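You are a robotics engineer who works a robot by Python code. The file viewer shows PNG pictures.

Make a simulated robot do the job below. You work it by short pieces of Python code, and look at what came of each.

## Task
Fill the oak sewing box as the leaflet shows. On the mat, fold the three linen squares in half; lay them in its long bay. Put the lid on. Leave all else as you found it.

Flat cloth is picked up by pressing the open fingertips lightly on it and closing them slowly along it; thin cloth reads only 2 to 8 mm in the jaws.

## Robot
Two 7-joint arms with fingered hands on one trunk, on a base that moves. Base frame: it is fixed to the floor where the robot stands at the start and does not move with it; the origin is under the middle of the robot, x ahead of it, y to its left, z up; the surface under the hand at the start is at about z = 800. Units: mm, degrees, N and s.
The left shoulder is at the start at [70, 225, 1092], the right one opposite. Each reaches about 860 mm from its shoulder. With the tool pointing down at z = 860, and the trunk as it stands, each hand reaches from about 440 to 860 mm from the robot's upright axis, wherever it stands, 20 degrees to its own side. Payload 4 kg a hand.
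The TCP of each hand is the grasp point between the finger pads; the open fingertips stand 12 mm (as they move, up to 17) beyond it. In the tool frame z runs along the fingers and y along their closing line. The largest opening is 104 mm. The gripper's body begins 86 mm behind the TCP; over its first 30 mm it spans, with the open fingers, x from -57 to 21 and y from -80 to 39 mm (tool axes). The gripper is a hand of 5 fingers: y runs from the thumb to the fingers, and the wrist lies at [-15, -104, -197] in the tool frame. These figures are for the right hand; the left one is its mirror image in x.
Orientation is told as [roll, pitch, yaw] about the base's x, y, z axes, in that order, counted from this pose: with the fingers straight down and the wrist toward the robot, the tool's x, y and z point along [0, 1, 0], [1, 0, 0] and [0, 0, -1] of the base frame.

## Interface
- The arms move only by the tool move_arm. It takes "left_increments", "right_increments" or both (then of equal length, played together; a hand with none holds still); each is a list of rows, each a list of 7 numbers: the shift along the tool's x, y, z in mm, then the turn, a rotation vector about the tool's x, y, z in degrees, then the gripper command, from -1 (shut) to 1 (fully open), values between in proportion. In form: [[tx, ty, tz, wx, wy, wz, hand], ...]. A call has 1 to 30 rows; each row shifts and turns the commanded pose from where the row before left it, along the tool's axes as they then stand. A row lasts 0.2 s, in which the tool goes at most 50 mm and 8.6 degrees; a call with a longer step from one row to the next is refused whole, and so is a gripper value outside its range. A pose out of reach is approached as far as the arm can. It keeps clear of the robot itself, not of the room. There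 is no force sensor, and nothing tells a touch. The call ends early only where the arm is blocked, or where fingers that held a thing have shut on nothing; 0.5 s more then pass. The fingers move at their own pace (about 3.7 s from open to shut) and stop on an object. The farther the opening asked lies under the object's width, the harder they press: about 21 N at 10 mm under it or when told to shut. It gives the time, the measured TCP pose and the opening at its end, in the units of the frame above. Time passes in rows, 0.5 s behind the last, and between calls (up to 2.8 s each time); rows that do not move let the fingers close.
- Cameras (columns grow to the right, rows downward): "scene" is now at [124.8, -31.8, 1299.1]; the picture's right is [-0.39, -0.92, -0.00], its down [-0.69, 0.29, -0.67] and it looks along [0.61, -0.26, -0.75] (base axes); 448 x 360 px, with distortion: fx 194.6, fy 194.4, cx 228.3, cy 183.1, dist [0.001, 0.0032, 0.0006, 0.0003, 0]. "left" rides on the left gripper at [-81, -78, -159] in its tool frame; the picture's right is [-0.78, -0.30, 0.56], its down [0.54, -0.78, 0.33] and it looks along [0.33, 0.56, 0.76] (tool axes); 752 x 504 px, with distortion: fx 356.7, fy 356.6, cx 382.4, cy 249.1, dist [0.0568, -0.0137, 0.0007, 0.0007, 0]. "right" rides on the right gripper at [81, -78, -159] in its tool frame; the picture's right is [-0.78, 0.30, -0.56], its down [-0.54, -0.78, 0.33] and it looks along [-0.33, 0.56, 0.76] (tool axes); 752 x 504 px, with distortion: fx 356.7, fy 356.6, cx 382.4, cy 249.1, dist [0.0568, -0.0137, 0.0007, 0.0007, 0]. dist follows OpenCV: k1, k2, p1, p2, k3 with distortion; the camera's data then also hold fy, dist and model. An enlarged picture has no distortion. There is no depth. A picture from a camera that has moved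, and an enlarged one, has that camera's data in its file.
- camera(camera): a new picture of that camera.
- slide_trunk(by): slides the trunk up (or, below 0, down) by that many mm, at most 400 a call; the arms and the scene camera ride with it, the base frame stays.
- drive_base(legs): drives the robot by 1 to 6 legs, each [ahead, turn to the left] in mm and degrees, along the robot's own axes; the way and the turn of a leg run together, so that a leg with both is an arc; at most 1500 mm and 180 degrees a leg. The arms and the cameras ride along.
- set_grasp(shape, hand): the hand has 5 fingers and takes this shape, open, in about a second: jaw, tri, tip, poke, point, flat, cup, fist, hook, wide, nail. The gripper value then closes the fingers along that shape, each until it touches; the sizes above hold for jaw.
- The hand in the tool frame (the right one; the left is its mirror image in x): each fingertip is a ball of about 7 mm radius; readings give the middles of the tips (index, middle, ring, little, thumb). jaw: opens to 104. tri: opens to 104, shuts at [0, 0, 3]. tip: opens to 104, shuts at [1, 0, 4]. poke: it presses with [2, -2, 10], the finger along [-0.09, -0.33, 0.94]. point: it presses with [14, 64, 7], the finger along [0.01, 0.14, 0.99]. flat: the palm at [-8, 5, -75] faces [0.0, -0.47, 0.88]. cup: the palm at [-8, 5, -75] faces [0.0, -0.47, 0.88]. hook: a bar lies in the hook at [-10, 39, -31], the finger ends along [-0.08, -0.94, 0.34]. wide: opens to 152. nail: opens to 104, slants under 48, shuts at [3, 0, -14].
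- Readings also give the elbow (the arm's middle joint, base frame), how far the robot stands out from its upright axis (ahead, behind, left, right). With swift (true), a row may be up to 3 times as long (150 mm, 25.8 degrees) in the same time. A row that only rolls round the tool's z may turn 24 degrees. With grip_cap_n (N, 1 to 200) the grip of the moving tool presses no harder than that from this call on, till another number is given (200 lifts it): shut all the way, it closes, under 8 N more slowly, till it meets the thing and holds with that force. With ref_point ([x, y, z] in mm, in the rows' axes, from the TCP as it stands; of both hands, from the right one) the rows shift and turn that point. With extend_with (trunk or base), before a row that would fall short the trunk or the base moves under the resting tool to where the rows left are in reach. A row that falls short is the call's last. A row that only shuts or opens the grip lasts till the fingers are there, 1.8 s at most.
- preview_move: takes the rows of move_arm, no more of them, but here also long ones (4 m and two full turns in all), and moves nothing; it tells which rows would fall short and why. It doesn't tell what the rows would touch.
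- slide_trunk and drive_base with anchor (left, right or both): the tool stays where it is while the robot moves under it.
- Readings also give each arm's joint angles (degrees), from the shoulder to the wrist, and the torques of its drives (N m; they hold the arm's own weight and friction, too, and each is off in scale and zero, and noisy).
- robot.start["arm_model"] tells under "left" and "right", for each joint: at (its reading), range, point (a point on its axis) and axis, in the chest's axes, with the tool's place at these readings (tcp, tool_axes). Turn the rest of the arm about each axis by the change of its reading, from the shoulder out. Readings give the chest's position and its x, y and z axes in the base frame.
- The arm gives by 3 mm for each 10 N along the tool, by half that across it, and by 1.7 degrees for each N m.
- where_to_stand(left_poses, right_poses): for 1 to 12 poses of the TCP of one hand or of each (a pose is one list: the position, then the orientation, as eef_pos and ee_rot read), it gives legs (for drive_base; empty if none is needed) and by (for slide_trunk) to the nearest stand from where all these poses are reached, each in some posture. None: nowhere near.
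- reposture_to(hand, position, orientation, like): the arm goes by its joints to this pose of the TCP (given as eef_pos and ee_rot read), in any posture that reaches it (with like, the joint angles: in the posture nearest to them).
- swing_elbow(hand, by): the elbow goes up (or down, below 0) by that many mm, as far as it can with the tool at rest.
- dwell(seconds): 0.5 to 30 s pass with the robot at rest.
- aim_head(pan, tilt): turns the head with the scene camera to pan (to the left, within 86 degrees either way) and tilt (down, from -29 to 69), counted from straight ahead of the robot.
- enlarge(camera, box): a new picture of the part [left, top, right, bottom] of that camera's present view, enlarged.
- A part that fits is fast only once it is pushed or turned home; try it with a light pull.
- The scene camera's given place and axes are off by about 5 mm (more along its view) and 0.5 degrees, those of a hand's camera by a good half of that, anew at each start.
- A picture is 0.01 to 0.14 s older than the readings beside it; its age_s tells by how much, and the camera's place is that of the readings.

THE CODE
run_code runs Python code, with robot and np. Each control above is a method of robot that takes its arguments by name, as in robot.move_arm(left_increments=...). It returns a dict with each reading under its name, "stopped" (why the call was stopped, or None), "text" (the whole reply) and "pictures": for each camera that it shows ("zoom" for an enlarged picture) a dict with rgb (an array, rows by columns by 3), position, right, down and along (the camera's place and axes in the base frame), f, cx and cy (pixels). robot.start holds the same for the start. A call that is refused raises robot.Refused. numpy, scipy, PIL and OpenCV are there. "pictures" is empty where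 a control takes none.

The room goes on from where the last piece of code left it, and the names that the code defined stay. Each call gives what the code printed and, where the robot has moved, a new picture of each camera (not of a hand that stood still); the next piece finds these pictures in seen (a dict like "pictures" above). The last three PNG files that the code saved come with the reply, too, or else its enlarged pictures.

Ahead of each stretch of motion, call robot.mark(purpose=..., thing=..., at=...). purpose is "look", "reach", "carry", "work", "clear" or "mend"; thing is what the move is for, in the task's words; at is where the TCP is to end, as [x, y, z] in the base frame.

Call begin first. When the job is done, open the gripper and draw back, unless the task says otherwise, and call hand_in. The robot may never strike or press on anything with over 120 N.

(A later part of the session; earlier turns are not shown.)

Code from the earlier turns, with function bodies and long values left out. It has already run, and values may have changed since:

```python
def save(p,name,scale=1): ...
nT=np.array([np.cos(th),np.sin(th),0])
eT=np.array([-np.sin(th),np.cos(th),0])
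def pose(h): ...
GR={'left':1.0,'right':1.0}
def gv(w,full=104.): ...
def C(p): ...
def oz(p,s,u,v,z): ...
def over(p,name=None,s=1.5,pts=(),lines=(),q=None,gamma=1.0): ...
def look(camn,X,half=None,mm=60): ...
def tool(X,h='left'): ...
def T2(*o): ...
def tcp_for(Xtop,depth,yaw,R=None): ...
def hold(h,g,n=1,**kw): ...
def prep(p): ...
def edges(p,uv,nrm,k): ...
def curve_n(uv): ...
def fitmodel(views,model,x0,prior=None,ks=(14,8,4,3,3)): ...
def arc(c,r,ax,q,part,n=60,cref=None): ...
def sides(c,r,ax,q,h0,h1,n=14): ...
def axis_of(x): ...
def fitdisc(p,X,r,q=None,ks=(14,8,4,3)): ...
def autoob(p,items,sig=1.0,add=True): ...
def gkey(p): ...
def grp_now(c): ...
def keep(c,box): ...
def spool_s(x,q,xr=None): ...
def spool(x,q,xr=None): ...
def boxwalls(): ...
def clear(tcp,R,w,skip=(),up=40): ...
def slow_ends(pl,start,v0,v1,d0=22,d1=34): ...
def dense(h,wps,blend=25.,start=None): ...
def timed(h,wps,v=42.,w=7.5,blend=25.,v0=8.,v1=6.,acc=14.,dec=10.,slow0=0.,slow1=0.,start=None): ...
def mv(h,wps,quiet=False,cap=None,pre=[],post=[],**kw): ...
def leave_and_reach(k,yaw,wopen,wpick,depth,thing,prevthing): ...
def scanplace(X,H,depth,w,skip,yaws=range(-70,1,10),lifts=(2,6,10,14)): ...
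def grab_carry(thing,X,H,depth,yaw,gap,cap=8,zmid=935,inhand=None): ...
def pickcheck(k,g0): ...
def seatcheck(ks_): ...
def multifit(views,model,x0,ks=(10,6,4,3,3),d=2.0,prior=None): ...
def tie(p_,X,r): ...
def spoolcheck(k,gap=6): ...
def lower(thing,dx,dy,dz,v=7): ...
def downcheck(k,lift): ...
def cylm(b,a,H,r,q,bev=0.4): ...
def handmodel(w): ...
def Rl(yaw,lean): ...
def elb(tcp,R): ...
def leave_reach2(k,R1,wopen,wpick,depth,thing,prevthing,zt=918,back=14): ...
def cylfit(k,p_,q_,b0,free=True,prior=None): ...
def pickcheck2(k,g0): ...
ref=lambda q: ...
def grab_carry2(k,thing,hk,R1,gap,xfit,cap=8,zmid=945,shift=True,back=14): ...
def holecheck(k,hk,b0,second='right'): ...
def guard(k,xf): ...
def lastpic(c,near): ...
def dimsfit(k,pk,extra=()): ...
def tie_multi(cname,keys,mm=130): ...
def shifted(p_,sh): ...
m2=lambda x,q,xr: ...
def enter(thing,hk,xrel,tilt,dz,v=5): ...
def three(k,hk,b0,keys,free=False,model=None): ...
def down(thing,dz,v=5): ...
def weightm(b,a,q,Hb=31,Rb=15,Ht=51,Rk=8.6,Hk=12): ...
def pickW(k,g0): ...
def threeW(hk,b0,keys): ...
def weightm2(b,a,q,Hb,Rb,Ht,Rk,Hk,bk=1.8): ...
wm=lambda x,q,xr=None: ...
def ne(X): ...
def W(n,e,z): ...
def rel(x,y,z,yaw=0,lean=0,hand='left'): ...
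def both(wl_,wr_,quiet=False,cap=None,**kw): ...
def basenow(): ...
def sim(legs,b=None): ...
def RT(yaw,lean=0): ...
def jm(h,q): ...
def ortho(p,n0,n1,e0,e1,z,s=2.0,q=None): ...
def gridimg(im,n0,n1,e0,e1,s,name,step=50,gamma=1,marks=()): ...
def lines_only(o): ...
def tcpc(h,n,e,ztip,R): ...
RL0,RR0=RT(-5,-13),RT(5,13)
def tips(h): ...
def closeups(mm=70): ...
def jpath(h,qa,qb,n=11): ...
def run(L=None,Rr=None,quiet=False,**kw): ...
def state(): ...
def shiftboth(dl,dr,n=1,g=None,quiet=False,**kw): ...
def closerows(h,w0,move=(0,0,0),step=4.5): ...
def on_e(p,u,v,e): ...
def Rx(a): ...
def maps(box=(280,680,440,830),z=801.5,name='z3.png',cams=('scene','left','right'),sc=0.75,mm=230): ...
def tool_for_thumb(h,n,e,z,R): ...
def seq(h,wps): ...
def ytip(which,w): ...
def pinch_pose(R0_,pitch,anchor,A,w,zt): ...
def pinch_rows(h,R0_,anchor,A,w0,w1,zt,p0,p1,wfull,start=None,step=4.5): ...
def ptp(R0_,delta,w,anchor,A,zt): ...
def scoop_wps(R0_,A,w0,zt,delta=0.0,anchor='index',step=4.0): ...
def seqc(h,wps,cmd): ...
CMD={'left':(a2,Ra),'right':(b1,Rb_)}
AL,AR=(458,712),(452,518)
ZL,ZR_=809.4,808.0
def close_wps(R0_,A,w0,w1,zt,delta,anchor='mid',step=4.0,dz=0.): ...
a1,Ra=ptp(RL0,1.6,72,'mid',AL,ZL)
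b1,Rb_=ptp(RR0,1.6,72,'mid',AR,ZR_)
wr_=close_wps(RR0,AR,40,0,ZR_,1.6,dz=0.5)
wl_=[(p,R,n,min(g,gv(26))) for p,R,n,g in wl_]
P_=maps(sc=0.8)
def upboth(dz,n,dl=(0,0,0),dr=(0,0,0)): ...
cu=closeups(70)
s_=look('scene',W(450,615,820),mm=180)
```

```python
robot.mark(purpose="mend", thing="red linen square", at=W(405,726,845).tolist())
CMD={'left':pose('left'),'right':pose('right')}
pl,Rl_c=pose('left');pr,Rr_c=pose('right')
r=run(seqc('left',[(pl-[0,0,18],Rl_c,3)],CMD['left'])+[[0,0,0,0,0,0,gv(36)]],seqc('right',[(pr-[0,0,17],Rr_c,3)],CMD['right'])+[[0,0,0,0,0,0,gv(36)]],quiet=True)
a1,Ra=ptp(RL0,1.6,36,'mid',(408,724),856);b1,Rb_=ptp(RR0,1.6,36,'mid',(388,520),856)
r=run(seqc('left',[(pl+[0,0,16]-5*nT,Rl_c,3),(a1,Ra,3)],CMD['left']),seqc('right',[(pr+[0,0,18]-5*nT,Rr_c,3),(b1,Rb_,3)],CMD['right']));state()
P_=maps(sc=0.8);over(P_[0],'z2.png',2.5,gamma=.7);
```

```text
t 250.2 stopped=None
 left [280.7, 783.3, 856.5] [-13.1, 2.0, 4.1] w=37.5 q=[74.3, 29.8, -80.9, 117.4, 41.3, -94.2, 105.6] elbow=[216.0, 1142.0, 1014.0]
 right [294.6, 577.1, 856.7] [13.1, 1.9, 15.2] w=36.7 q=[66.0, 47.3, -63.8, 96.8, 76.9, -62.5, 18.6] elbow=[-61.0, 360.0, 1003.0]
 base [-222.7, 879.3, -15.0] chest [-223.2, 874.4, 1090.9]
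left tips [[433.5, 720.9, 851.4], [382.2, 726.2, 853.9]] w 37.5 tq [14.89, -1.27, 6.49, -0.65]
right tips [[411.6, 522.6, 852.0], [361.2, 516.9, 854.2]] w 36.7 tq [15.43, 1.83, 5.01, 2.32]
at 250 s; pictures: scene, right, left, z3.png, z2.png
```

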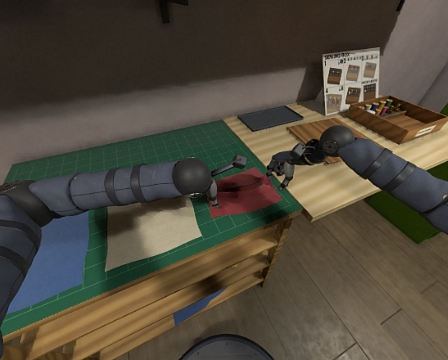

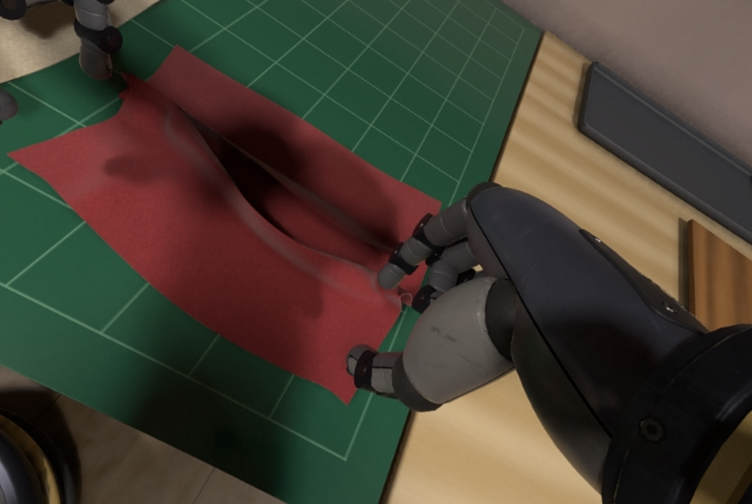

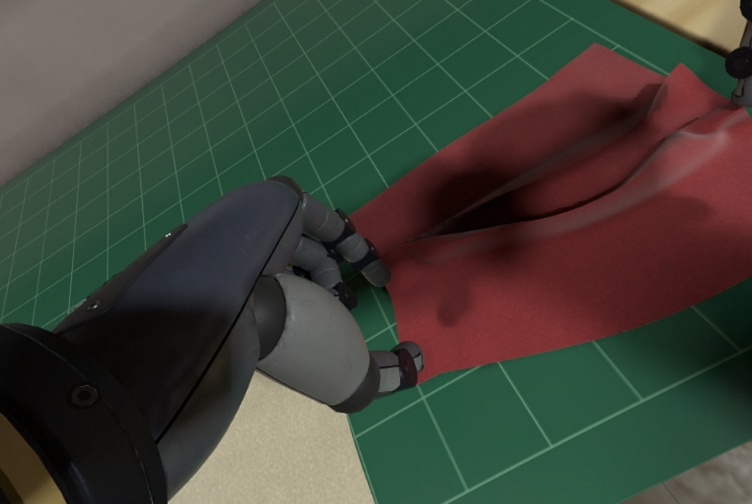

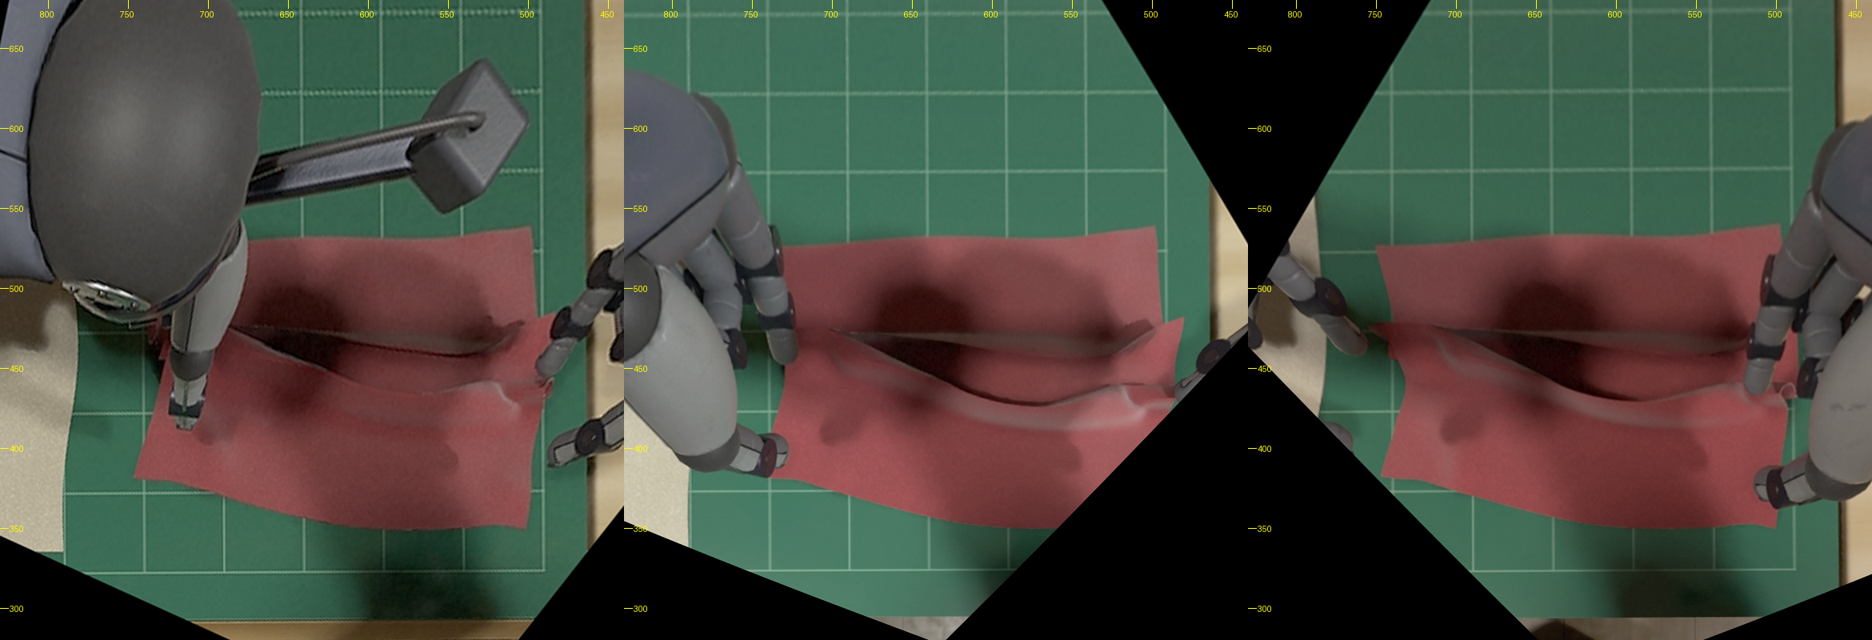

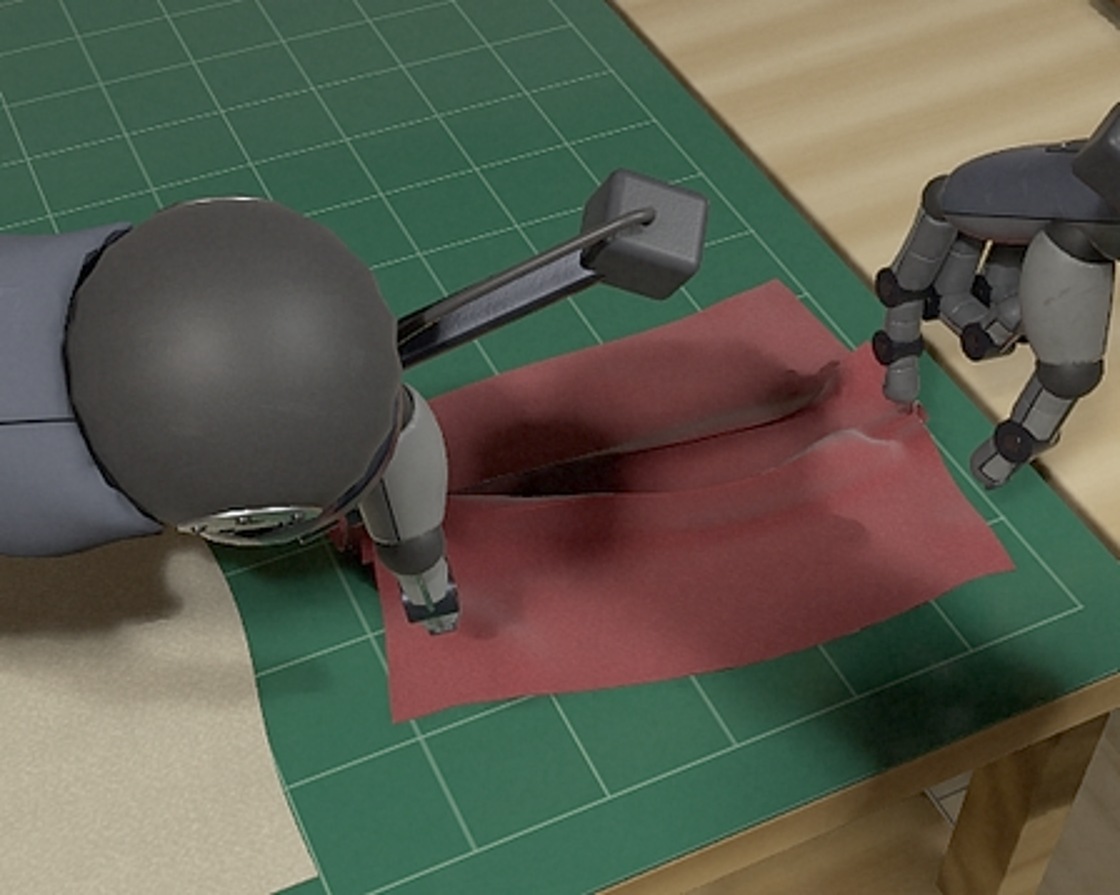

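```python
RL1=RT(-10,-11)
AL,AR=(411,719),(383,520);ZL,ZR_=809.0,808.0
def do_pinch(RLx,RRx,AL,AR,ZL,ZR_,w,delta=1.6,anchor='mid',thing='',wl=None,step=3.4):
    a1,Ra=ptp(RLx,delta,w,anchor,AL,ZL);b1,Rb_=ptp(RRx,delta,w,anchor,AR,ZR_)
    robot.mark(purpose="work", thing=thing, at=a1.tolist())
    r=run(seqc('left',[(a1+[0,0,10],Ra,3,gv(w)),(a1,Ra,3)],CMD['left']),seqc('right',[(b1+[0,0,10],Rb_,3,gv(w)),(b1,Rb_,3)],CMD['right']));state()
    r=run(seqc('left',close_wps(RLx,AL,w,0,ZL,delta,anchor,step),CMD['left'])+[[0,0,0,0,0,0,-1]],seqc('right',close_wps(RRx,AR,w,0,ZR_,delta,anchor,step),CMD['right'])+[[0,0,0,0,0,0,-1]]);state()
    if r['stopped']: CMD['left']=pose('left');CMD['right']=pose('right')
    return r
r=do_pinch(RL1,RR0,AL,AR,ZL,ZR_,34,thing='red linen square')
cu=closeups(60);save(np.hstack([over(c_,None,1.0,gamma=.7) for c_ in cu]),'z1.png')
s_=look('scene',W(420,615,810),mm=170);over(s_,'z2.png',2.5,gamma=.7);
```

```text
t 251.8 stopped=None
 left [284.8, 779.0, 813.4] [-11.2, 1.5, -0.6] w=36.2 q=[70.8, 29.7, -84.4, 114.1, 36.6, -87.9, 101.0] elbow=[211.0, 1142.0, 995.0]
 right [289.9, 576.0, 811.9] [13.0, 1.5, 15.2] w=34.8 q=[62.0, 47.9, -66.4, 96.2, 74.6, -56.6, 17.5] elbow=[-70.0, 360.0, 988.0]
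 base [-222.6, 879.3, -15.0] chest [-224.4, 874.8, 1091.0]
left tips [[435.5, 714.8, 809.4], [387.1, 724.6, 812.7]] w 36.2 tq [11.42, -1.0, 4.13, -1.12]
right tips [[406.3, 521.8, 807.7], [357.9, 517.3, 809.7]] w 34.8 tq [12.12, 2.21, 3.35, 2.07]
t 254.9 stopped=None
 left [284.4, 778.3, 810.6] [-11.0, 2.8, -0.9] w=12.4 q=[71.6, 29.6, -85.1, 113.3, 38.3, -87.0, 100.9] elbow=[212.0, 1142.0, 999.0]
 right [289.4, 576.2, 810.2] [13.0, 3.1, 15.2] w=8.6 q=[62.6, 47.2, -66.8, 95.4, 74.9, -58.1, 17.6] elbow=[-66.0, 362.0, 989.0]
 base [-222.6, 879.3, -15.0] chest [-223.7, 874.6, 1091.4]
left tips [[419.0, 715.8, 809.9], [409.2, 718.4, 810.9]] w 12.4 tq [13.18, -0.33, 4.94, 0.02]
right tips [[389.4, 523.5, 808.5], [376.6, 521.3, 809.5]] w 8.6 tq [13.71, 2.5, 4.4, 1.41]
at 255 s; pictures: scene, right, left, z1.png, z2.png
```

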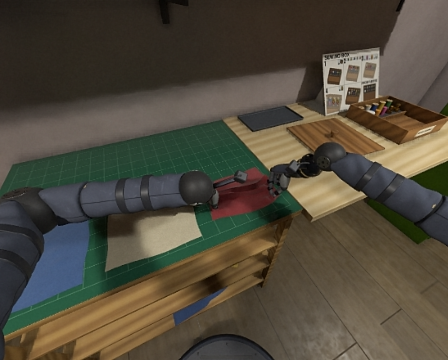

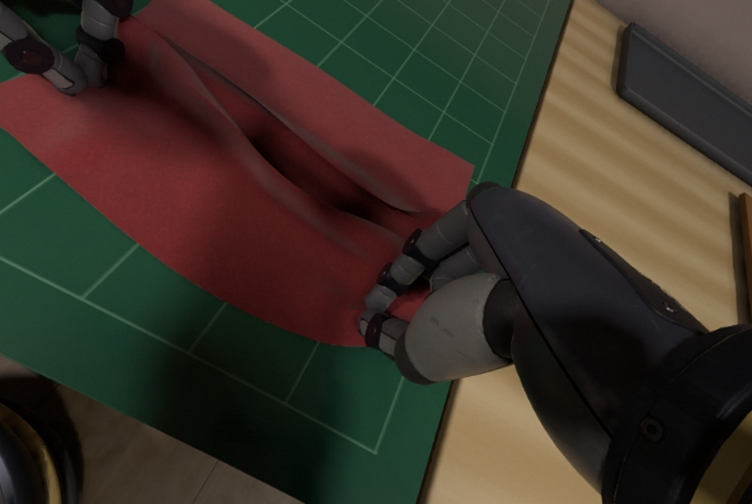

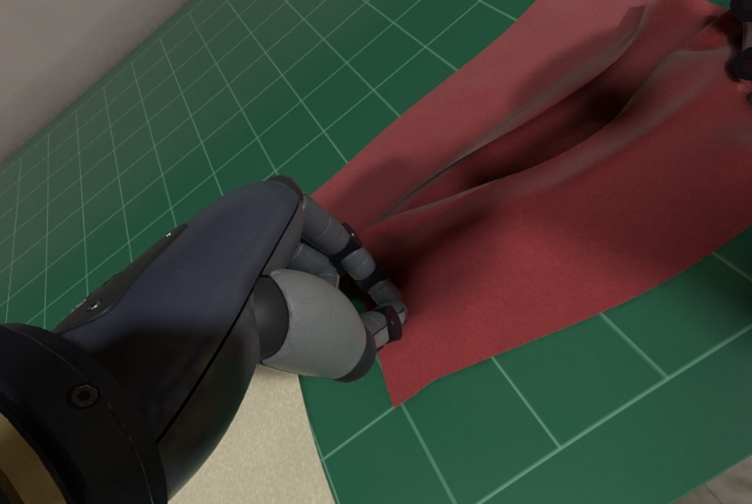

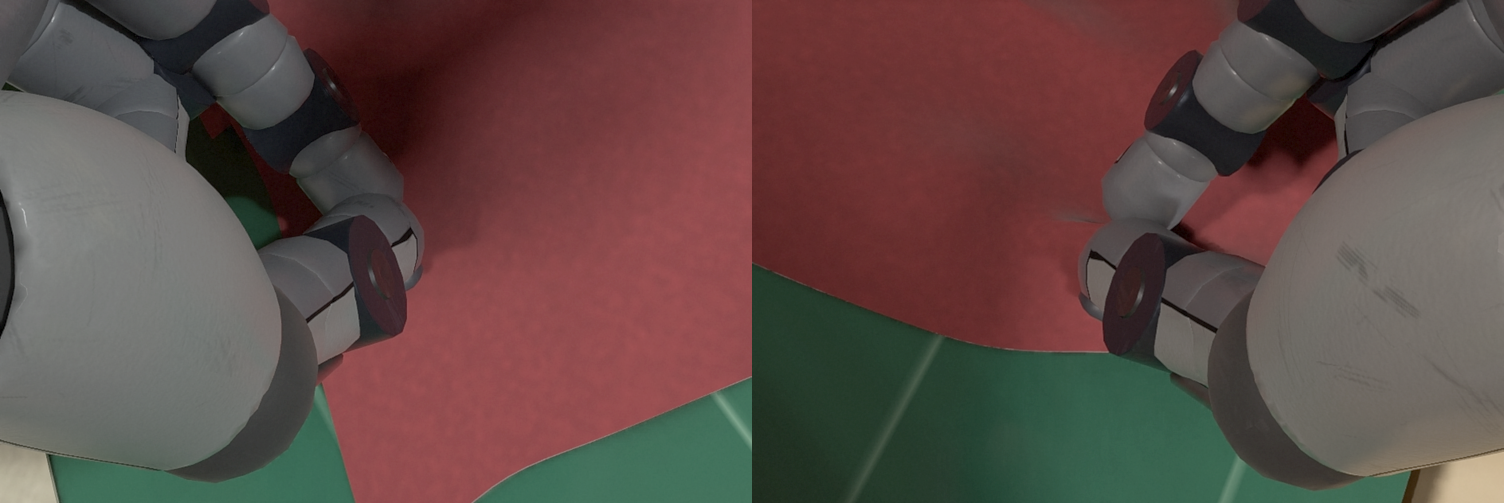

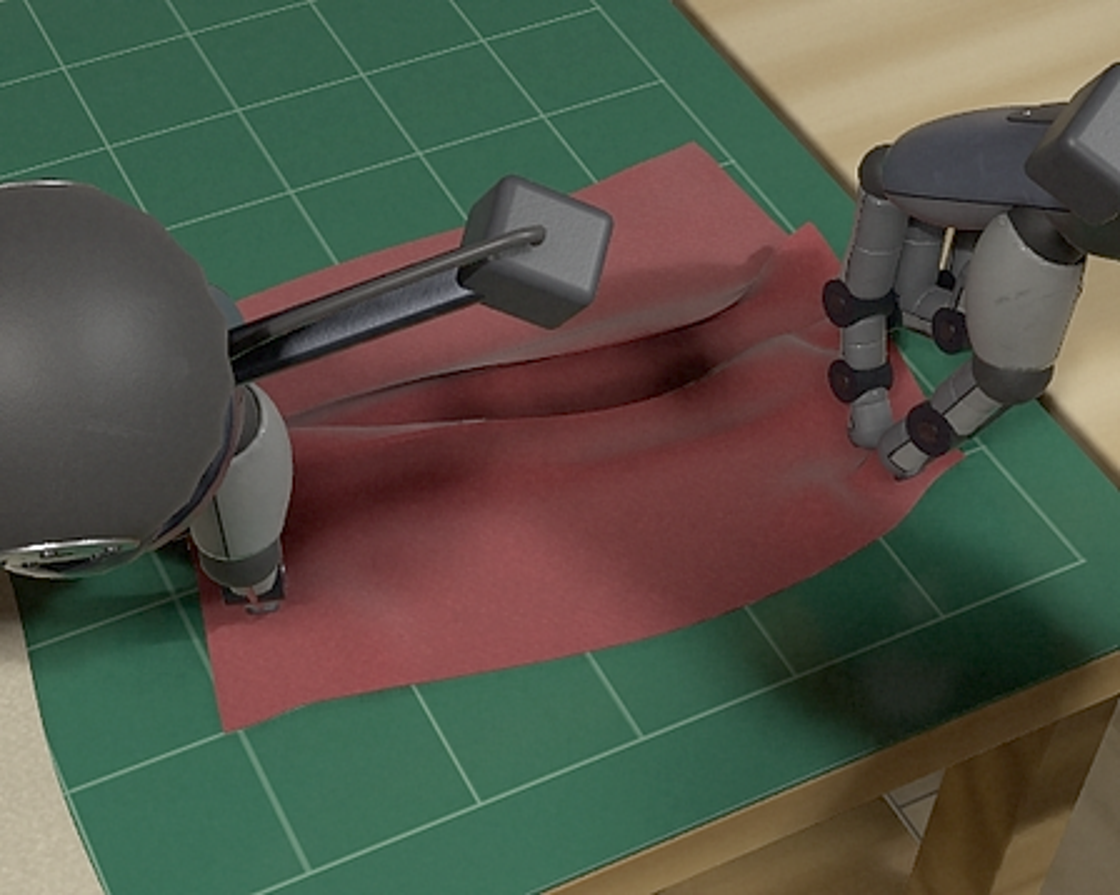

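```python
state()
print(CMD)
import inspect
```

```text
left tips [[419.0, 715.8, 809.9], [409.2, 718.4, 810.9]] w 12.4 tq [13.18, -0.33, 4.94, 0.02]
right tips [[389.4, 523.5, 808.5], [376.6, 521.3, 809.5]] w 8.6 tq [13.71, 2.5, 4.4, 1.41]
{'left': (array([284.2, 778.6, 809. ]), array([[ 0. ,  1. , -0.1],
       [ 1. , -0. , -0.2],
       [-0.2, -0.1, -1. ]])), 'right': (array([290.3, 576.4, 808. ]), array([[-0.2,  1. , -0.1],
       [ 0.9,  0.3,  0.2],
       [ 0.2, -0.1, -1. ]]))}
at 255 s; pictures: none, as the robot has not moved
```

```python
robot.mark(purpose="work", thing="red linen square", at=(CMD['left'][0]+[0,0,38]).tolist())
r=upboth(38,6,dl=-2*nT,dr=-2*nT);state();print(r['stopped'])
P_=maps()
c_=closeups(90)
save(np.hstack([x['rgb'] for x in c_]),'z2.png',0.9)
```

```text
t 256.2 stopped=stopped in row 5 (left hand): the held thing left the tool; the commanded pose is now the measured one
 left [282.9, 778.4, 838.0] [-10.9, 2.8, -0.8] w=0.0 q=[73.7, 29.6, -82.6, 114.7, 41.6, -90.0, 100.0] elbow=[216.0, 1140.0, 1011.0]
 right [288.2, 576.0, 837.2] [13.0, 3.1, 15.2] w=6.5 q=[64.8, 47.7, -65.5, 96.9, 76.3, -61.2, 18.6] elbow=[-65.0, 359.0, 999.0]
 base [-222.7, 879.3, -15.0] chest [-223.5, 874.4, 1091.4]
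left tips [[415.8, 715.3, 833.0], [404.7, 720.2, 835.5]] w 0.0 tq [15.29, -0.65, 6.55, -0.49]
right tips [[385.1, 522.5, 835.5], [377.1, 517.3, 836.3]] w 6.5 tq [14.75, 1.92, 4.62, 1.82]
stopped in row 5 (left hand): the held thing left the tool; the commanded pose is now the measured one
at 256 s; pictures: scene, right, left, z3.png, z2.png
```

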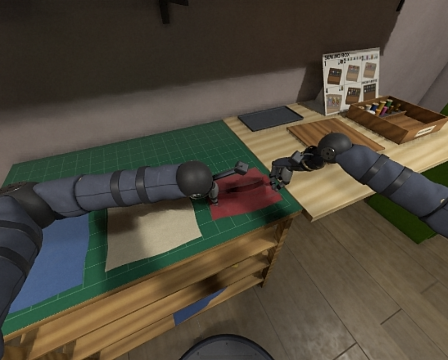

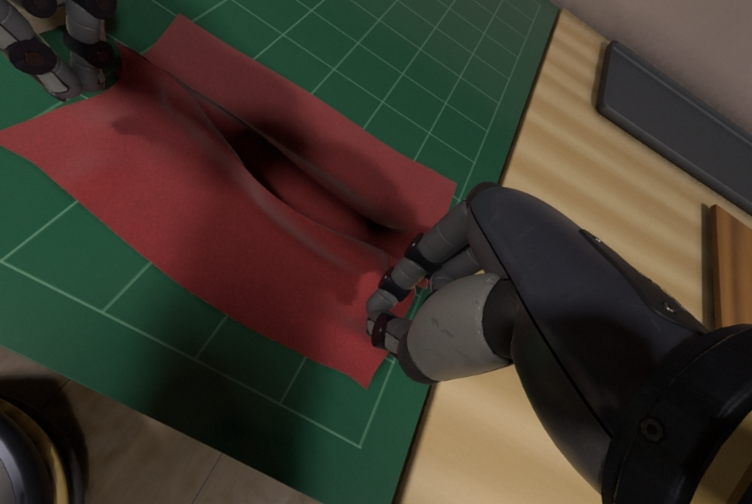

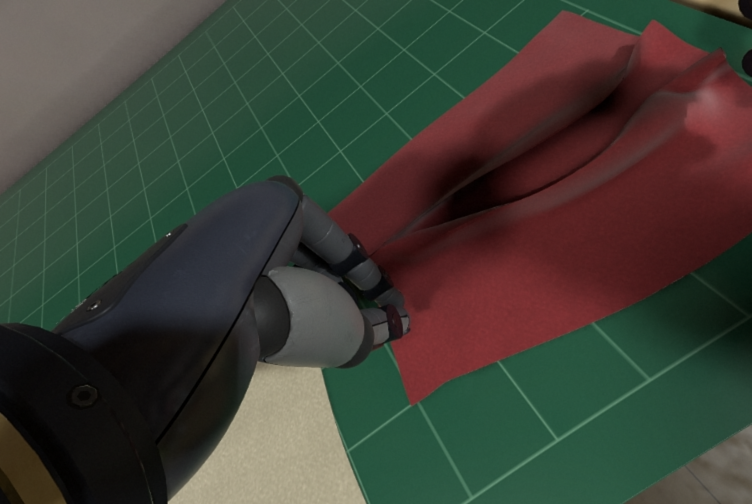

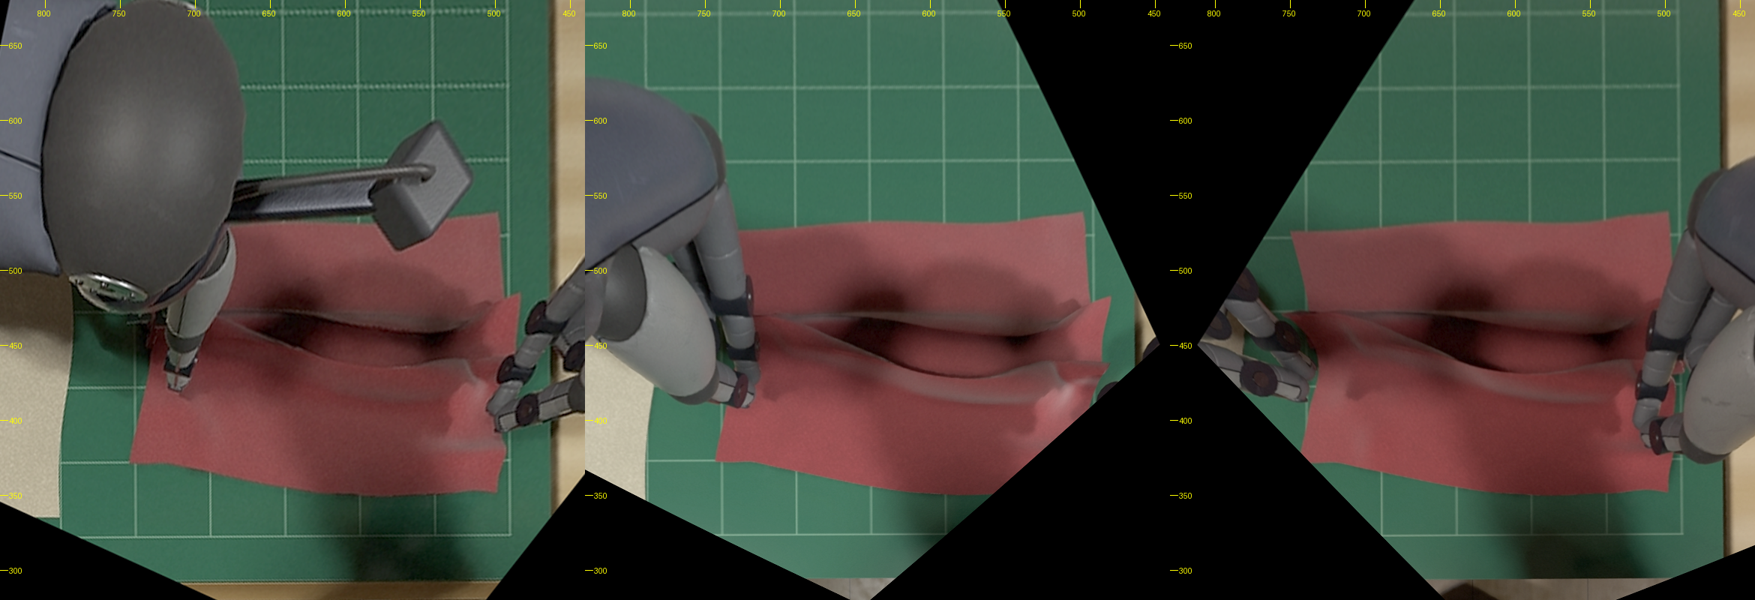

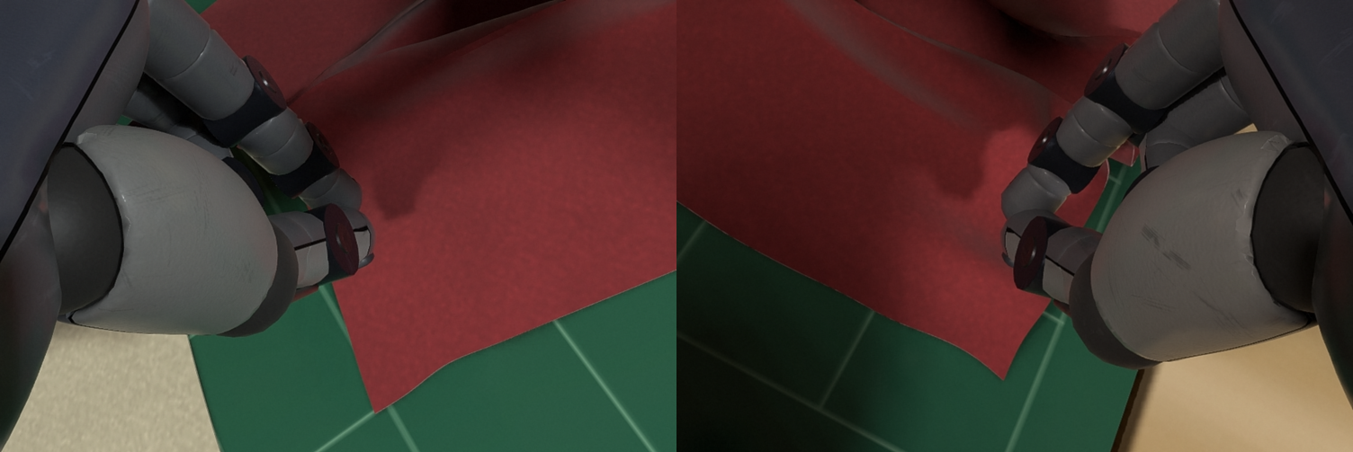

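```python
CMD['left']=pose('left');CMD['right']=pose('right')
a=look('right',W(455,720,810),mm=70);b=look('left',W(450,510,810),mm=70);c=look('left',W(450,620,810),mm=90);d=look('right',W(450,600,810),mm=90)
g=lambda x:(255*(x['rgb']/255.)**0.6).astype(np.uint8)
save(np.vstack([np.hstack([g(a),g(b)]),np.hstack([g(d),g(c)])]),'z1.png',1.0)
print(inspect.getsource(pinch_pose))
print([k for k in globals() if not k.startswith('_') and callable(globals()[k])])
```

```text
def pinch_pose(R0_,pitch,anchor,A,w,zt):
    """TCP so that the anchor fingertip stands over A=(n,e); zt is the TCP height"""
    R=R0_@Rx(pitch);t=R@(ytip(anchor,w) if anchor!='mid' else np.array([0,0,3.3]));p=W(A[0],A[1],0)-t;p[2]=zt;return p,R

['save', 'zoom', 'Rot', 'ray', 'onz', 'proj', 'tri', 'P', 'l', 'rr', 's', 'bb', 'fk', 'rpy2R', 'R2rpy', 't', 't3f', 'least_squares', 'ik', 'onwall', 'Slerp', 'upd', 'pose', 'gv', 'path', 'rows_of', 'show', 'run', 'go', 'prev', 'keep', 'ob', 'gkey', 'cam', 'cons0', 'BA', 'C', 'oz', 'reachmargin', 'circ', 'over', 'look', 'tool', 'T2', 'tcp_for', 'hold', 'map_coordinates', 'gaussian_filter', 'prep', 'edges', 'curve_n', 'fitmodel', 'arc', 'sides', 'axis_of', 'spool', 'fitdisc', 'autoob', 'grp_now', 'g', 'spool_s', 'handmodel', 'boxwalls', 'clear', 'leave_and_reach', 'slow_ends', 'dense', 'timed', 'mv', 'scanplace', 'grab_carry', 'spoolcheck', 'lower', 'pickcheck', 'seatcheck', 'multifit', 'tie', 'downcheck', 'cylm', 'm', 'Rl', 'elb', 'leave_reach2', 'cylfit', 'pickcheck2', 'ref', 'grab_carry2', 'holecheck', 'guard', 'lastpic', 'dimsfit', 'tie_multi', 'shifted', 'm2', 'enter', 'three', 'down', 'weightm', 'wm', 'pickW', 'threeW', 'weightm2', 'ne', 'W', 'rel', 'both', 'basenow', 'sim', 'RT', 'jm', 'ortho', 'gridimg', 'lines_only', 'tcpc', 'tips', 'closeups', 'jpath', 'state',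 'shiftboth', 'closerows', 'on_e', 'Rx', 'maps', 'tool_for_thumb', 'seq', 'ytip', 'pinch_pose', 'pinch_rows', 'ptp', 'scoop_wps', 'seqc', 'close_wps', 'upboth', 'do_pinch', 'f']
at 256 s; pictures: z1.png
```

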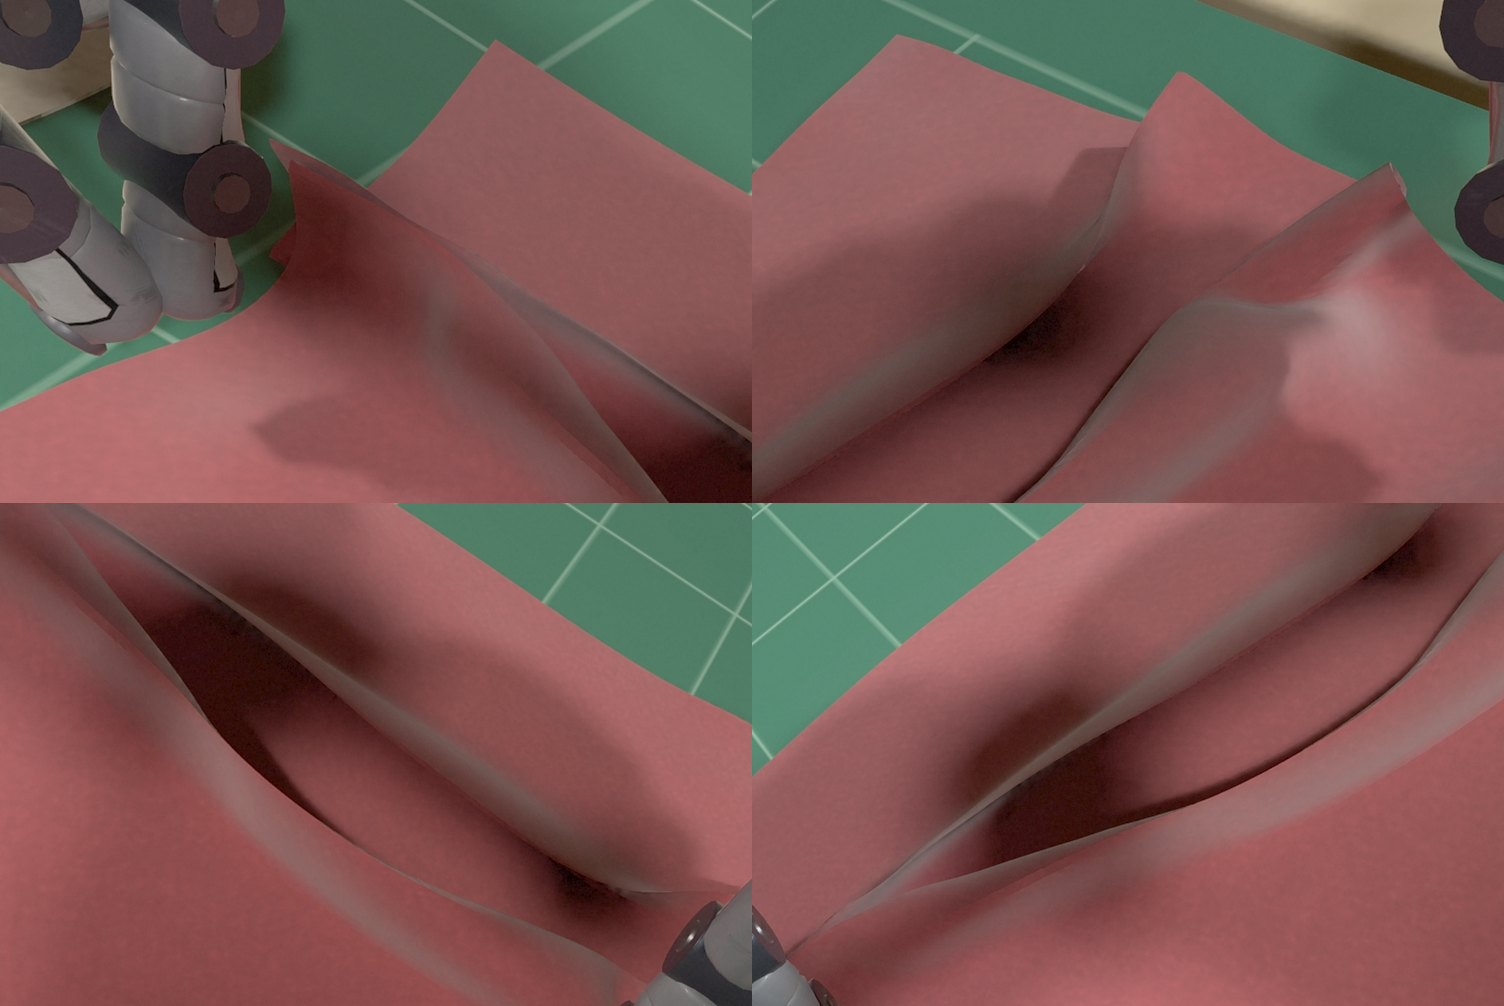

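```python
e1=look('right',W(450,505,812),mm=55);e2=look('scene',W(450,505,812),mm=90);e3=look('scene',W(450,735,812),mm=90)
import cv2
def g(x,gm=0.6): return (255*(x['rgb']/255.)**gm).astype(np.uint8)
print(e1['rgb'].shape,e2['rgb'].shape)
save(g(e1),'z1.png',1.0);save(np.hstack([g(e2),g(e3)]),'z2.png',1.0)
```

```text
(503, 752, 3) (358, 448, 3)
at 256 s; pictures: z1.png, z2.png
```

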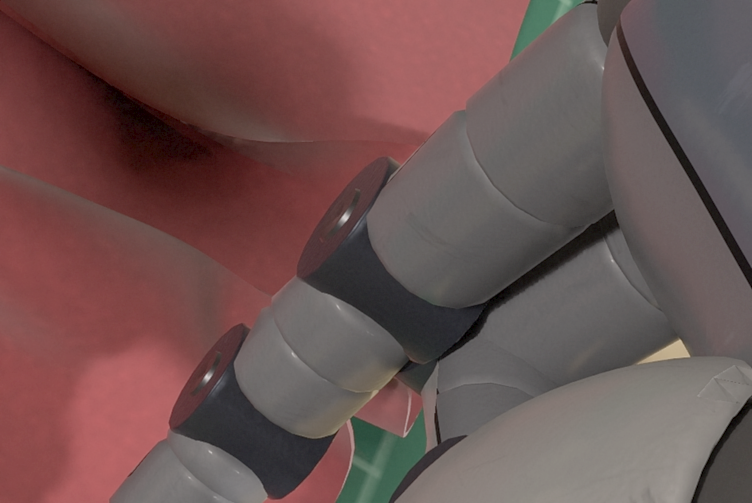

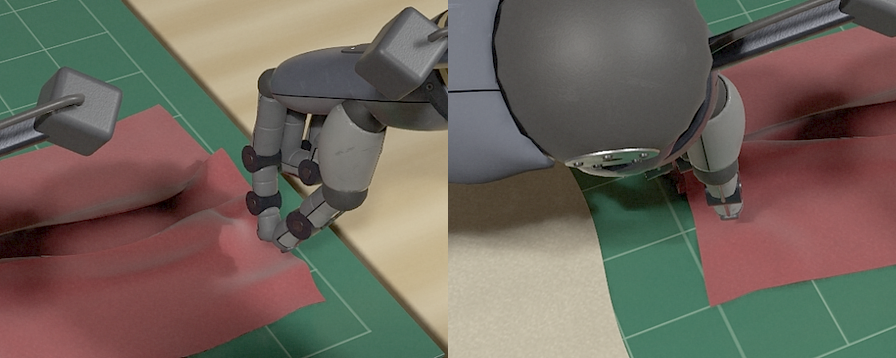

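```python
x=T2((b,1,428,72),(e2,1,224,149));print(x); 
x=x[0] if isinstance(x,tuple) else x;print(ne(x))
print('far right corner',ne(oz(b,1,145,36,801.5)),ne(oz(e2,1,159,104,801.5)))
for z in (801.5,810,820,825): print(z,'near peak',ne(oz(b,1,639,164,z)),'e1 corner',ne(oz(e1,1,405,435,z)),'| left peaks',ne(oz(a,1,292,160,z)),ne(oz(a,1,271,140,z)),'valley',ne(oz(a,1,271,258,z)))
print('far left corner',ne(oz(a,1,496,40,801.5)),ne(oz(a,1,367,188,801.5)),ne(oz(a,1,290,265,801.5)))
pl=keep('left',None);pr=keep('right',None)
B=(330,560,470,770)
save(np.vstack([gridimg(ortho(p_,*B,801.5,s=4.),*B,4,None,step=25,gamma=.55) for p_ in (pl,pr)]),'z1.png',0.9)
```

```text
(array([386.7, 561.4, 809.3]), [0.5, 0.5])
[475.8 488.2 809.3]
far right corner [537.9 498.9 801.5] [537.6 498.4 801.5]
801.5 near peak [437.3 480.4 801.5] e1 corner [432.1 487.3 801.5] | left peaks [469.4 749.9 801.5] [470.8 755.4 801.5] valley [447.8 736.1 801.5]
810 near peak [433.  488.6 810. ] e1 corner [427.2 490.  810. ] | left peaks [463.  742.3 810. ] [464.3 747.6 810. ] valley [442.2 729.  810. ]
820 near peak [428.1 498.4 820. ] e1 corner [421.4 493.1 820. ] | left peaks [455.5 733.4 820. ] [456.7 738.4 820. ] valley [435.7 720.7 820. ]
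825 near peak [425.6 503.2 825. ] e1 corner [418.5 494.7 825. ] | left peaks [451.7 728.9 825. ] [453.  733.8 825. ] valley [432.4 716.6 825. ]
far left corner [525.7 749.4 801.5] [473.3 737.4 801.5] [448.7 733.  801.5]
at 256 s; pictures: z1.png
```

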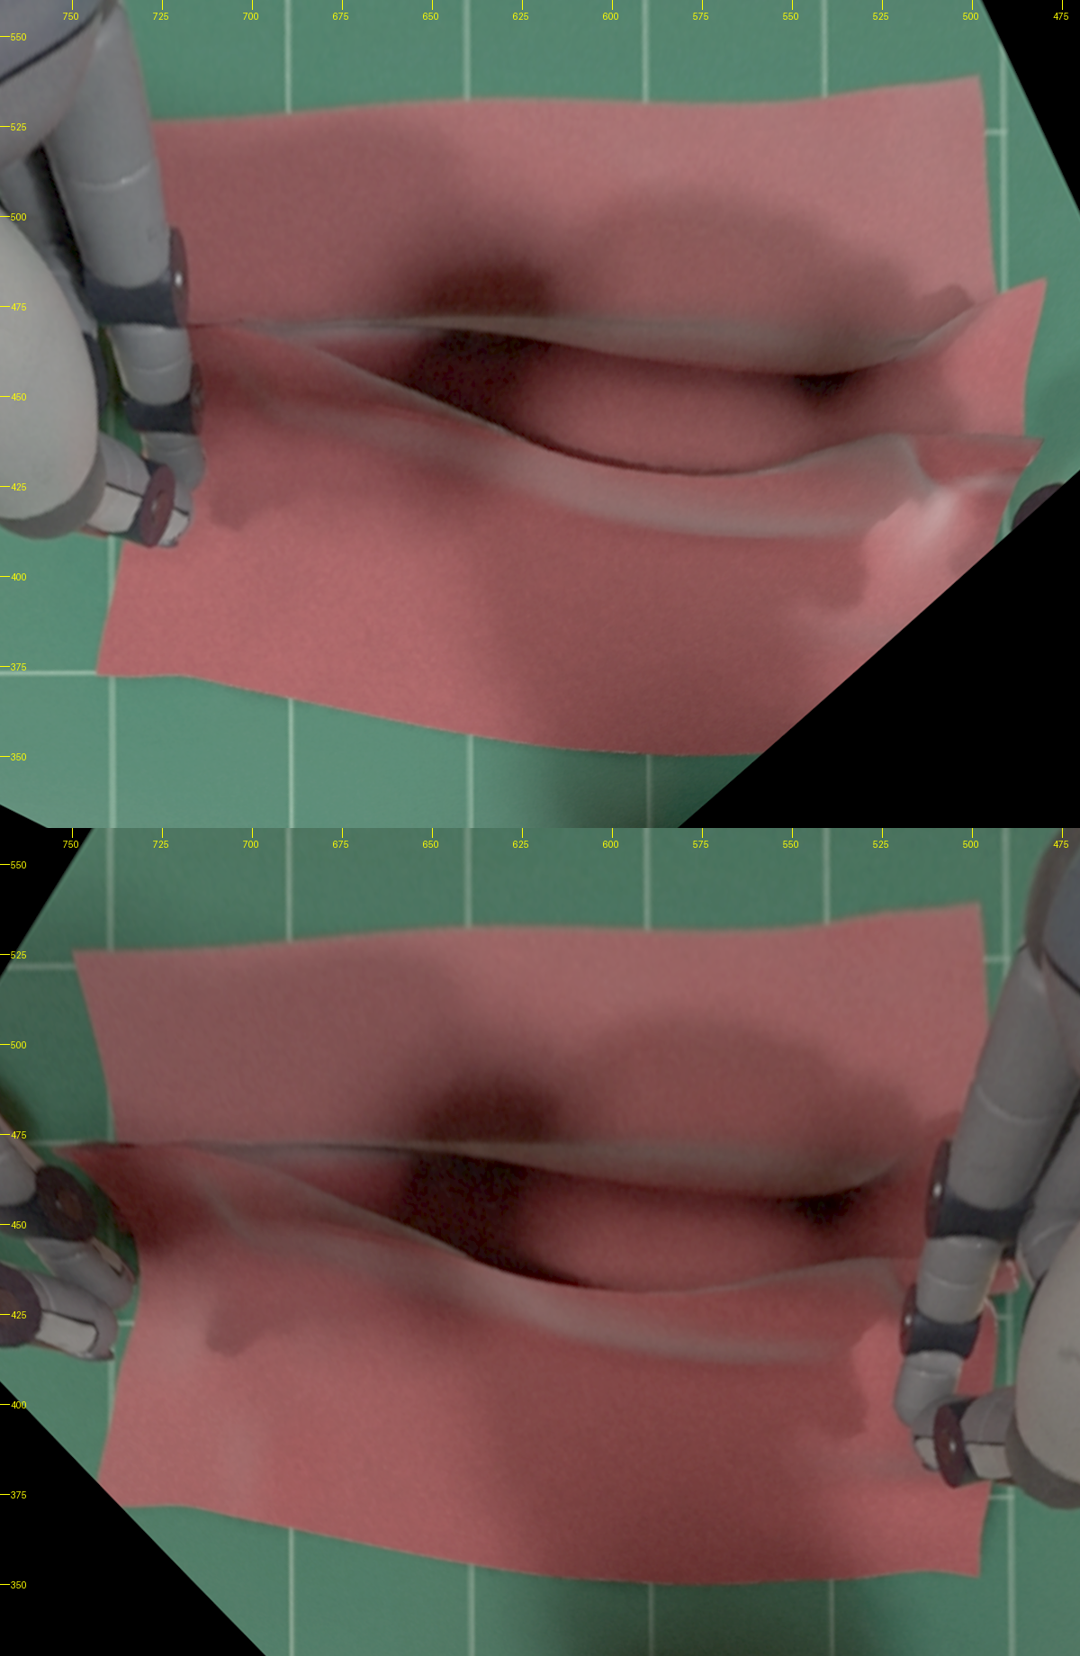

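```python
RLd=RT(-10,-11);RRd=RT(5,13)
wd=26
aL,RaL=ptp(RLd,4.5,wd,'index',(405,710),811.4);aR,RaR=ptp(RRd,4.5,wd,'index',(385,530),810.0)
dL=-nT*94;dR=-nT*66
robot.mark(purpose="mend", thing="red linen square: draw the pleats flat", at=(aL+dL).tolist())
L=seqc('left',[(aL+[0,0,8],RaL,4,gv(wd)),(aL,RaL,3),(aL+dL*.5,RaL,6)],CMD['left']);Rr=seqc('right',[(aR+[0,0,8],RaR,4,gv(wd)),(aR,RaR,3),(aR+dR*.5,RaR,6)],CMD['right'])
r=run(L,Rr);state()
P_=maps(box=(250,600,440,830))
```

```text
t 259.3 stopped=None
 left [216.3, 762.2, 814.2] [-11.1, 5.9, -1.4] w=27.5 q=[70.2, 24.9, -84.9, 120.2, 39.9, -95.4, 108.0] elbow=[214.0, 1115.0, 988.0]
 right [241.6, 576.5, 813.4] [12.9, 5.5, 16.1] w=26.2 q=[60.8, 53.1, -65.9, 104.8, 75.1, -60.6, 20.9] elbow=[-96.0, 346.0, 994.0]
 base [-222.7, 879.3, -15.0] chest [-223.7, 875.0, 1090.4]
left tips [[358.9, 710.9, 808.5], [320.4, 719.0, 813.9]] w 27.5 tq [11.13, -2.81, 4.04, 0.11]
right tips [[353.2, 530.6, 808.5], [314.9, 527.0, 812.7]] w 26.2 tq [9.8, 3.26, 2.12, 1.64]
at 259 s; pictures: scene, right, left, z3.png
```

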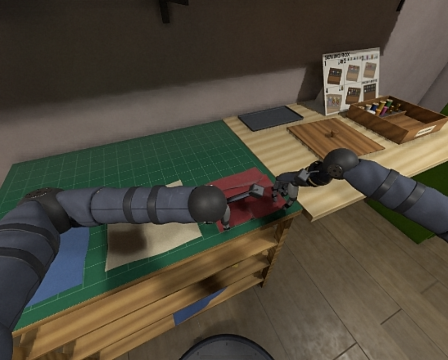

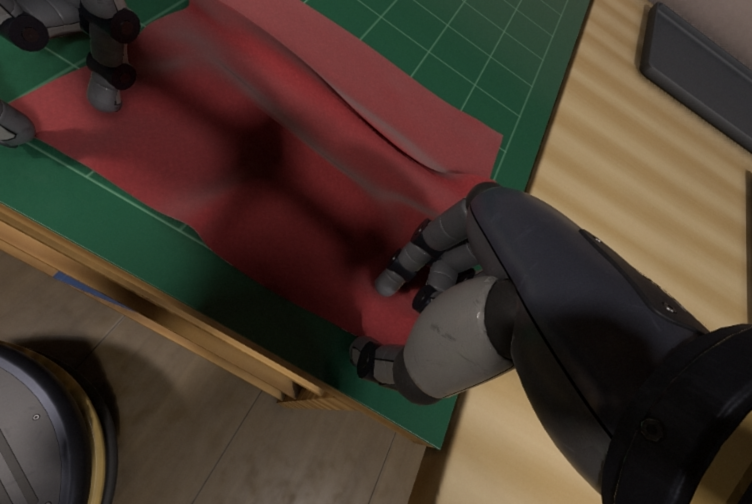

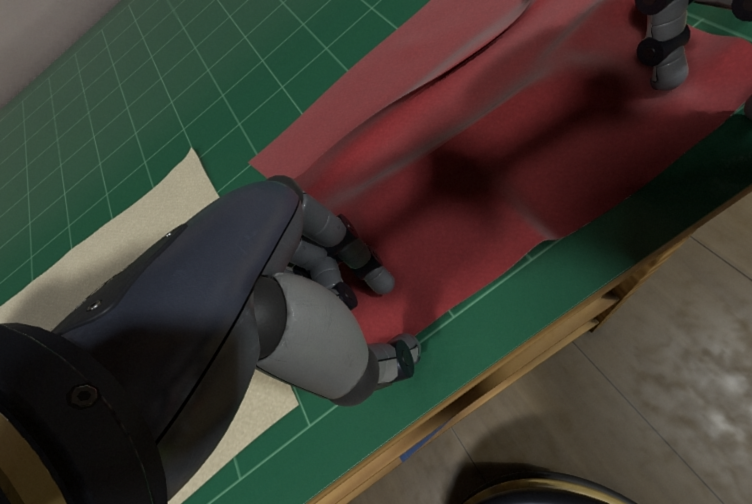

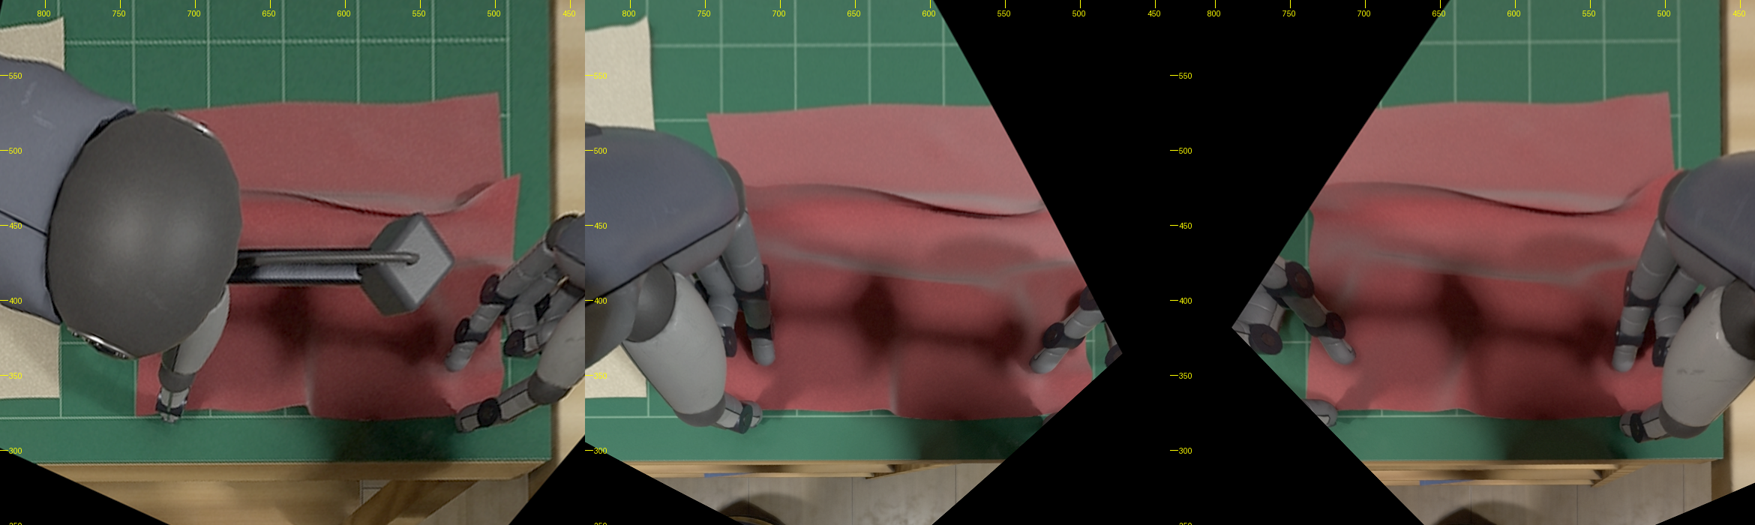

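```python
L=seqc('left',[(aL+dL-3*nT+4*eT,RaL,6)],CMD['left']);Rr=seqc('right',[(aR+dR-3*nT-1*eT,RaR,6)],CMD['right'])
r=run(L,Rr);state()
P_=maps(box=(230,580,440,830))
```

```text
t 261.0 stopped=None
 left [166.6, 757.5, 814.7] [-11.2, 5.8, -1.4] w=27.5 q=[68.2, 20.6, -86.0, 125.9, 38.0, -102.8, 114.6] elbow=[211.0, 1092.0, 974.0]
 right [207.3, 569.6, 813.8] [12.9, 5.5, 16.1] w=26.2 q=[58.4, 59.0, -65.1, 111.5, 75.2, -59.4, 22.3] elbow=[-128.0, 333.0, 1000.0]
 base [-222.6, 879.3, -15.0] chest [-223.5, 875.1, 1090.5]
left tips [[310.7, 714.2, 808.4], [270.6, 722.8, 814.3]] w 27.5 tq [9.46, -3.03, 3.0, 1.0]
right tips [[320.5, 530.1, 807.2], [280.0, 526.0, 813.1]] w 26.2 tq [8.82, 3.67, 1.88, 1.25]
at 261 s; pictures: scene, right, left, z3.png
```

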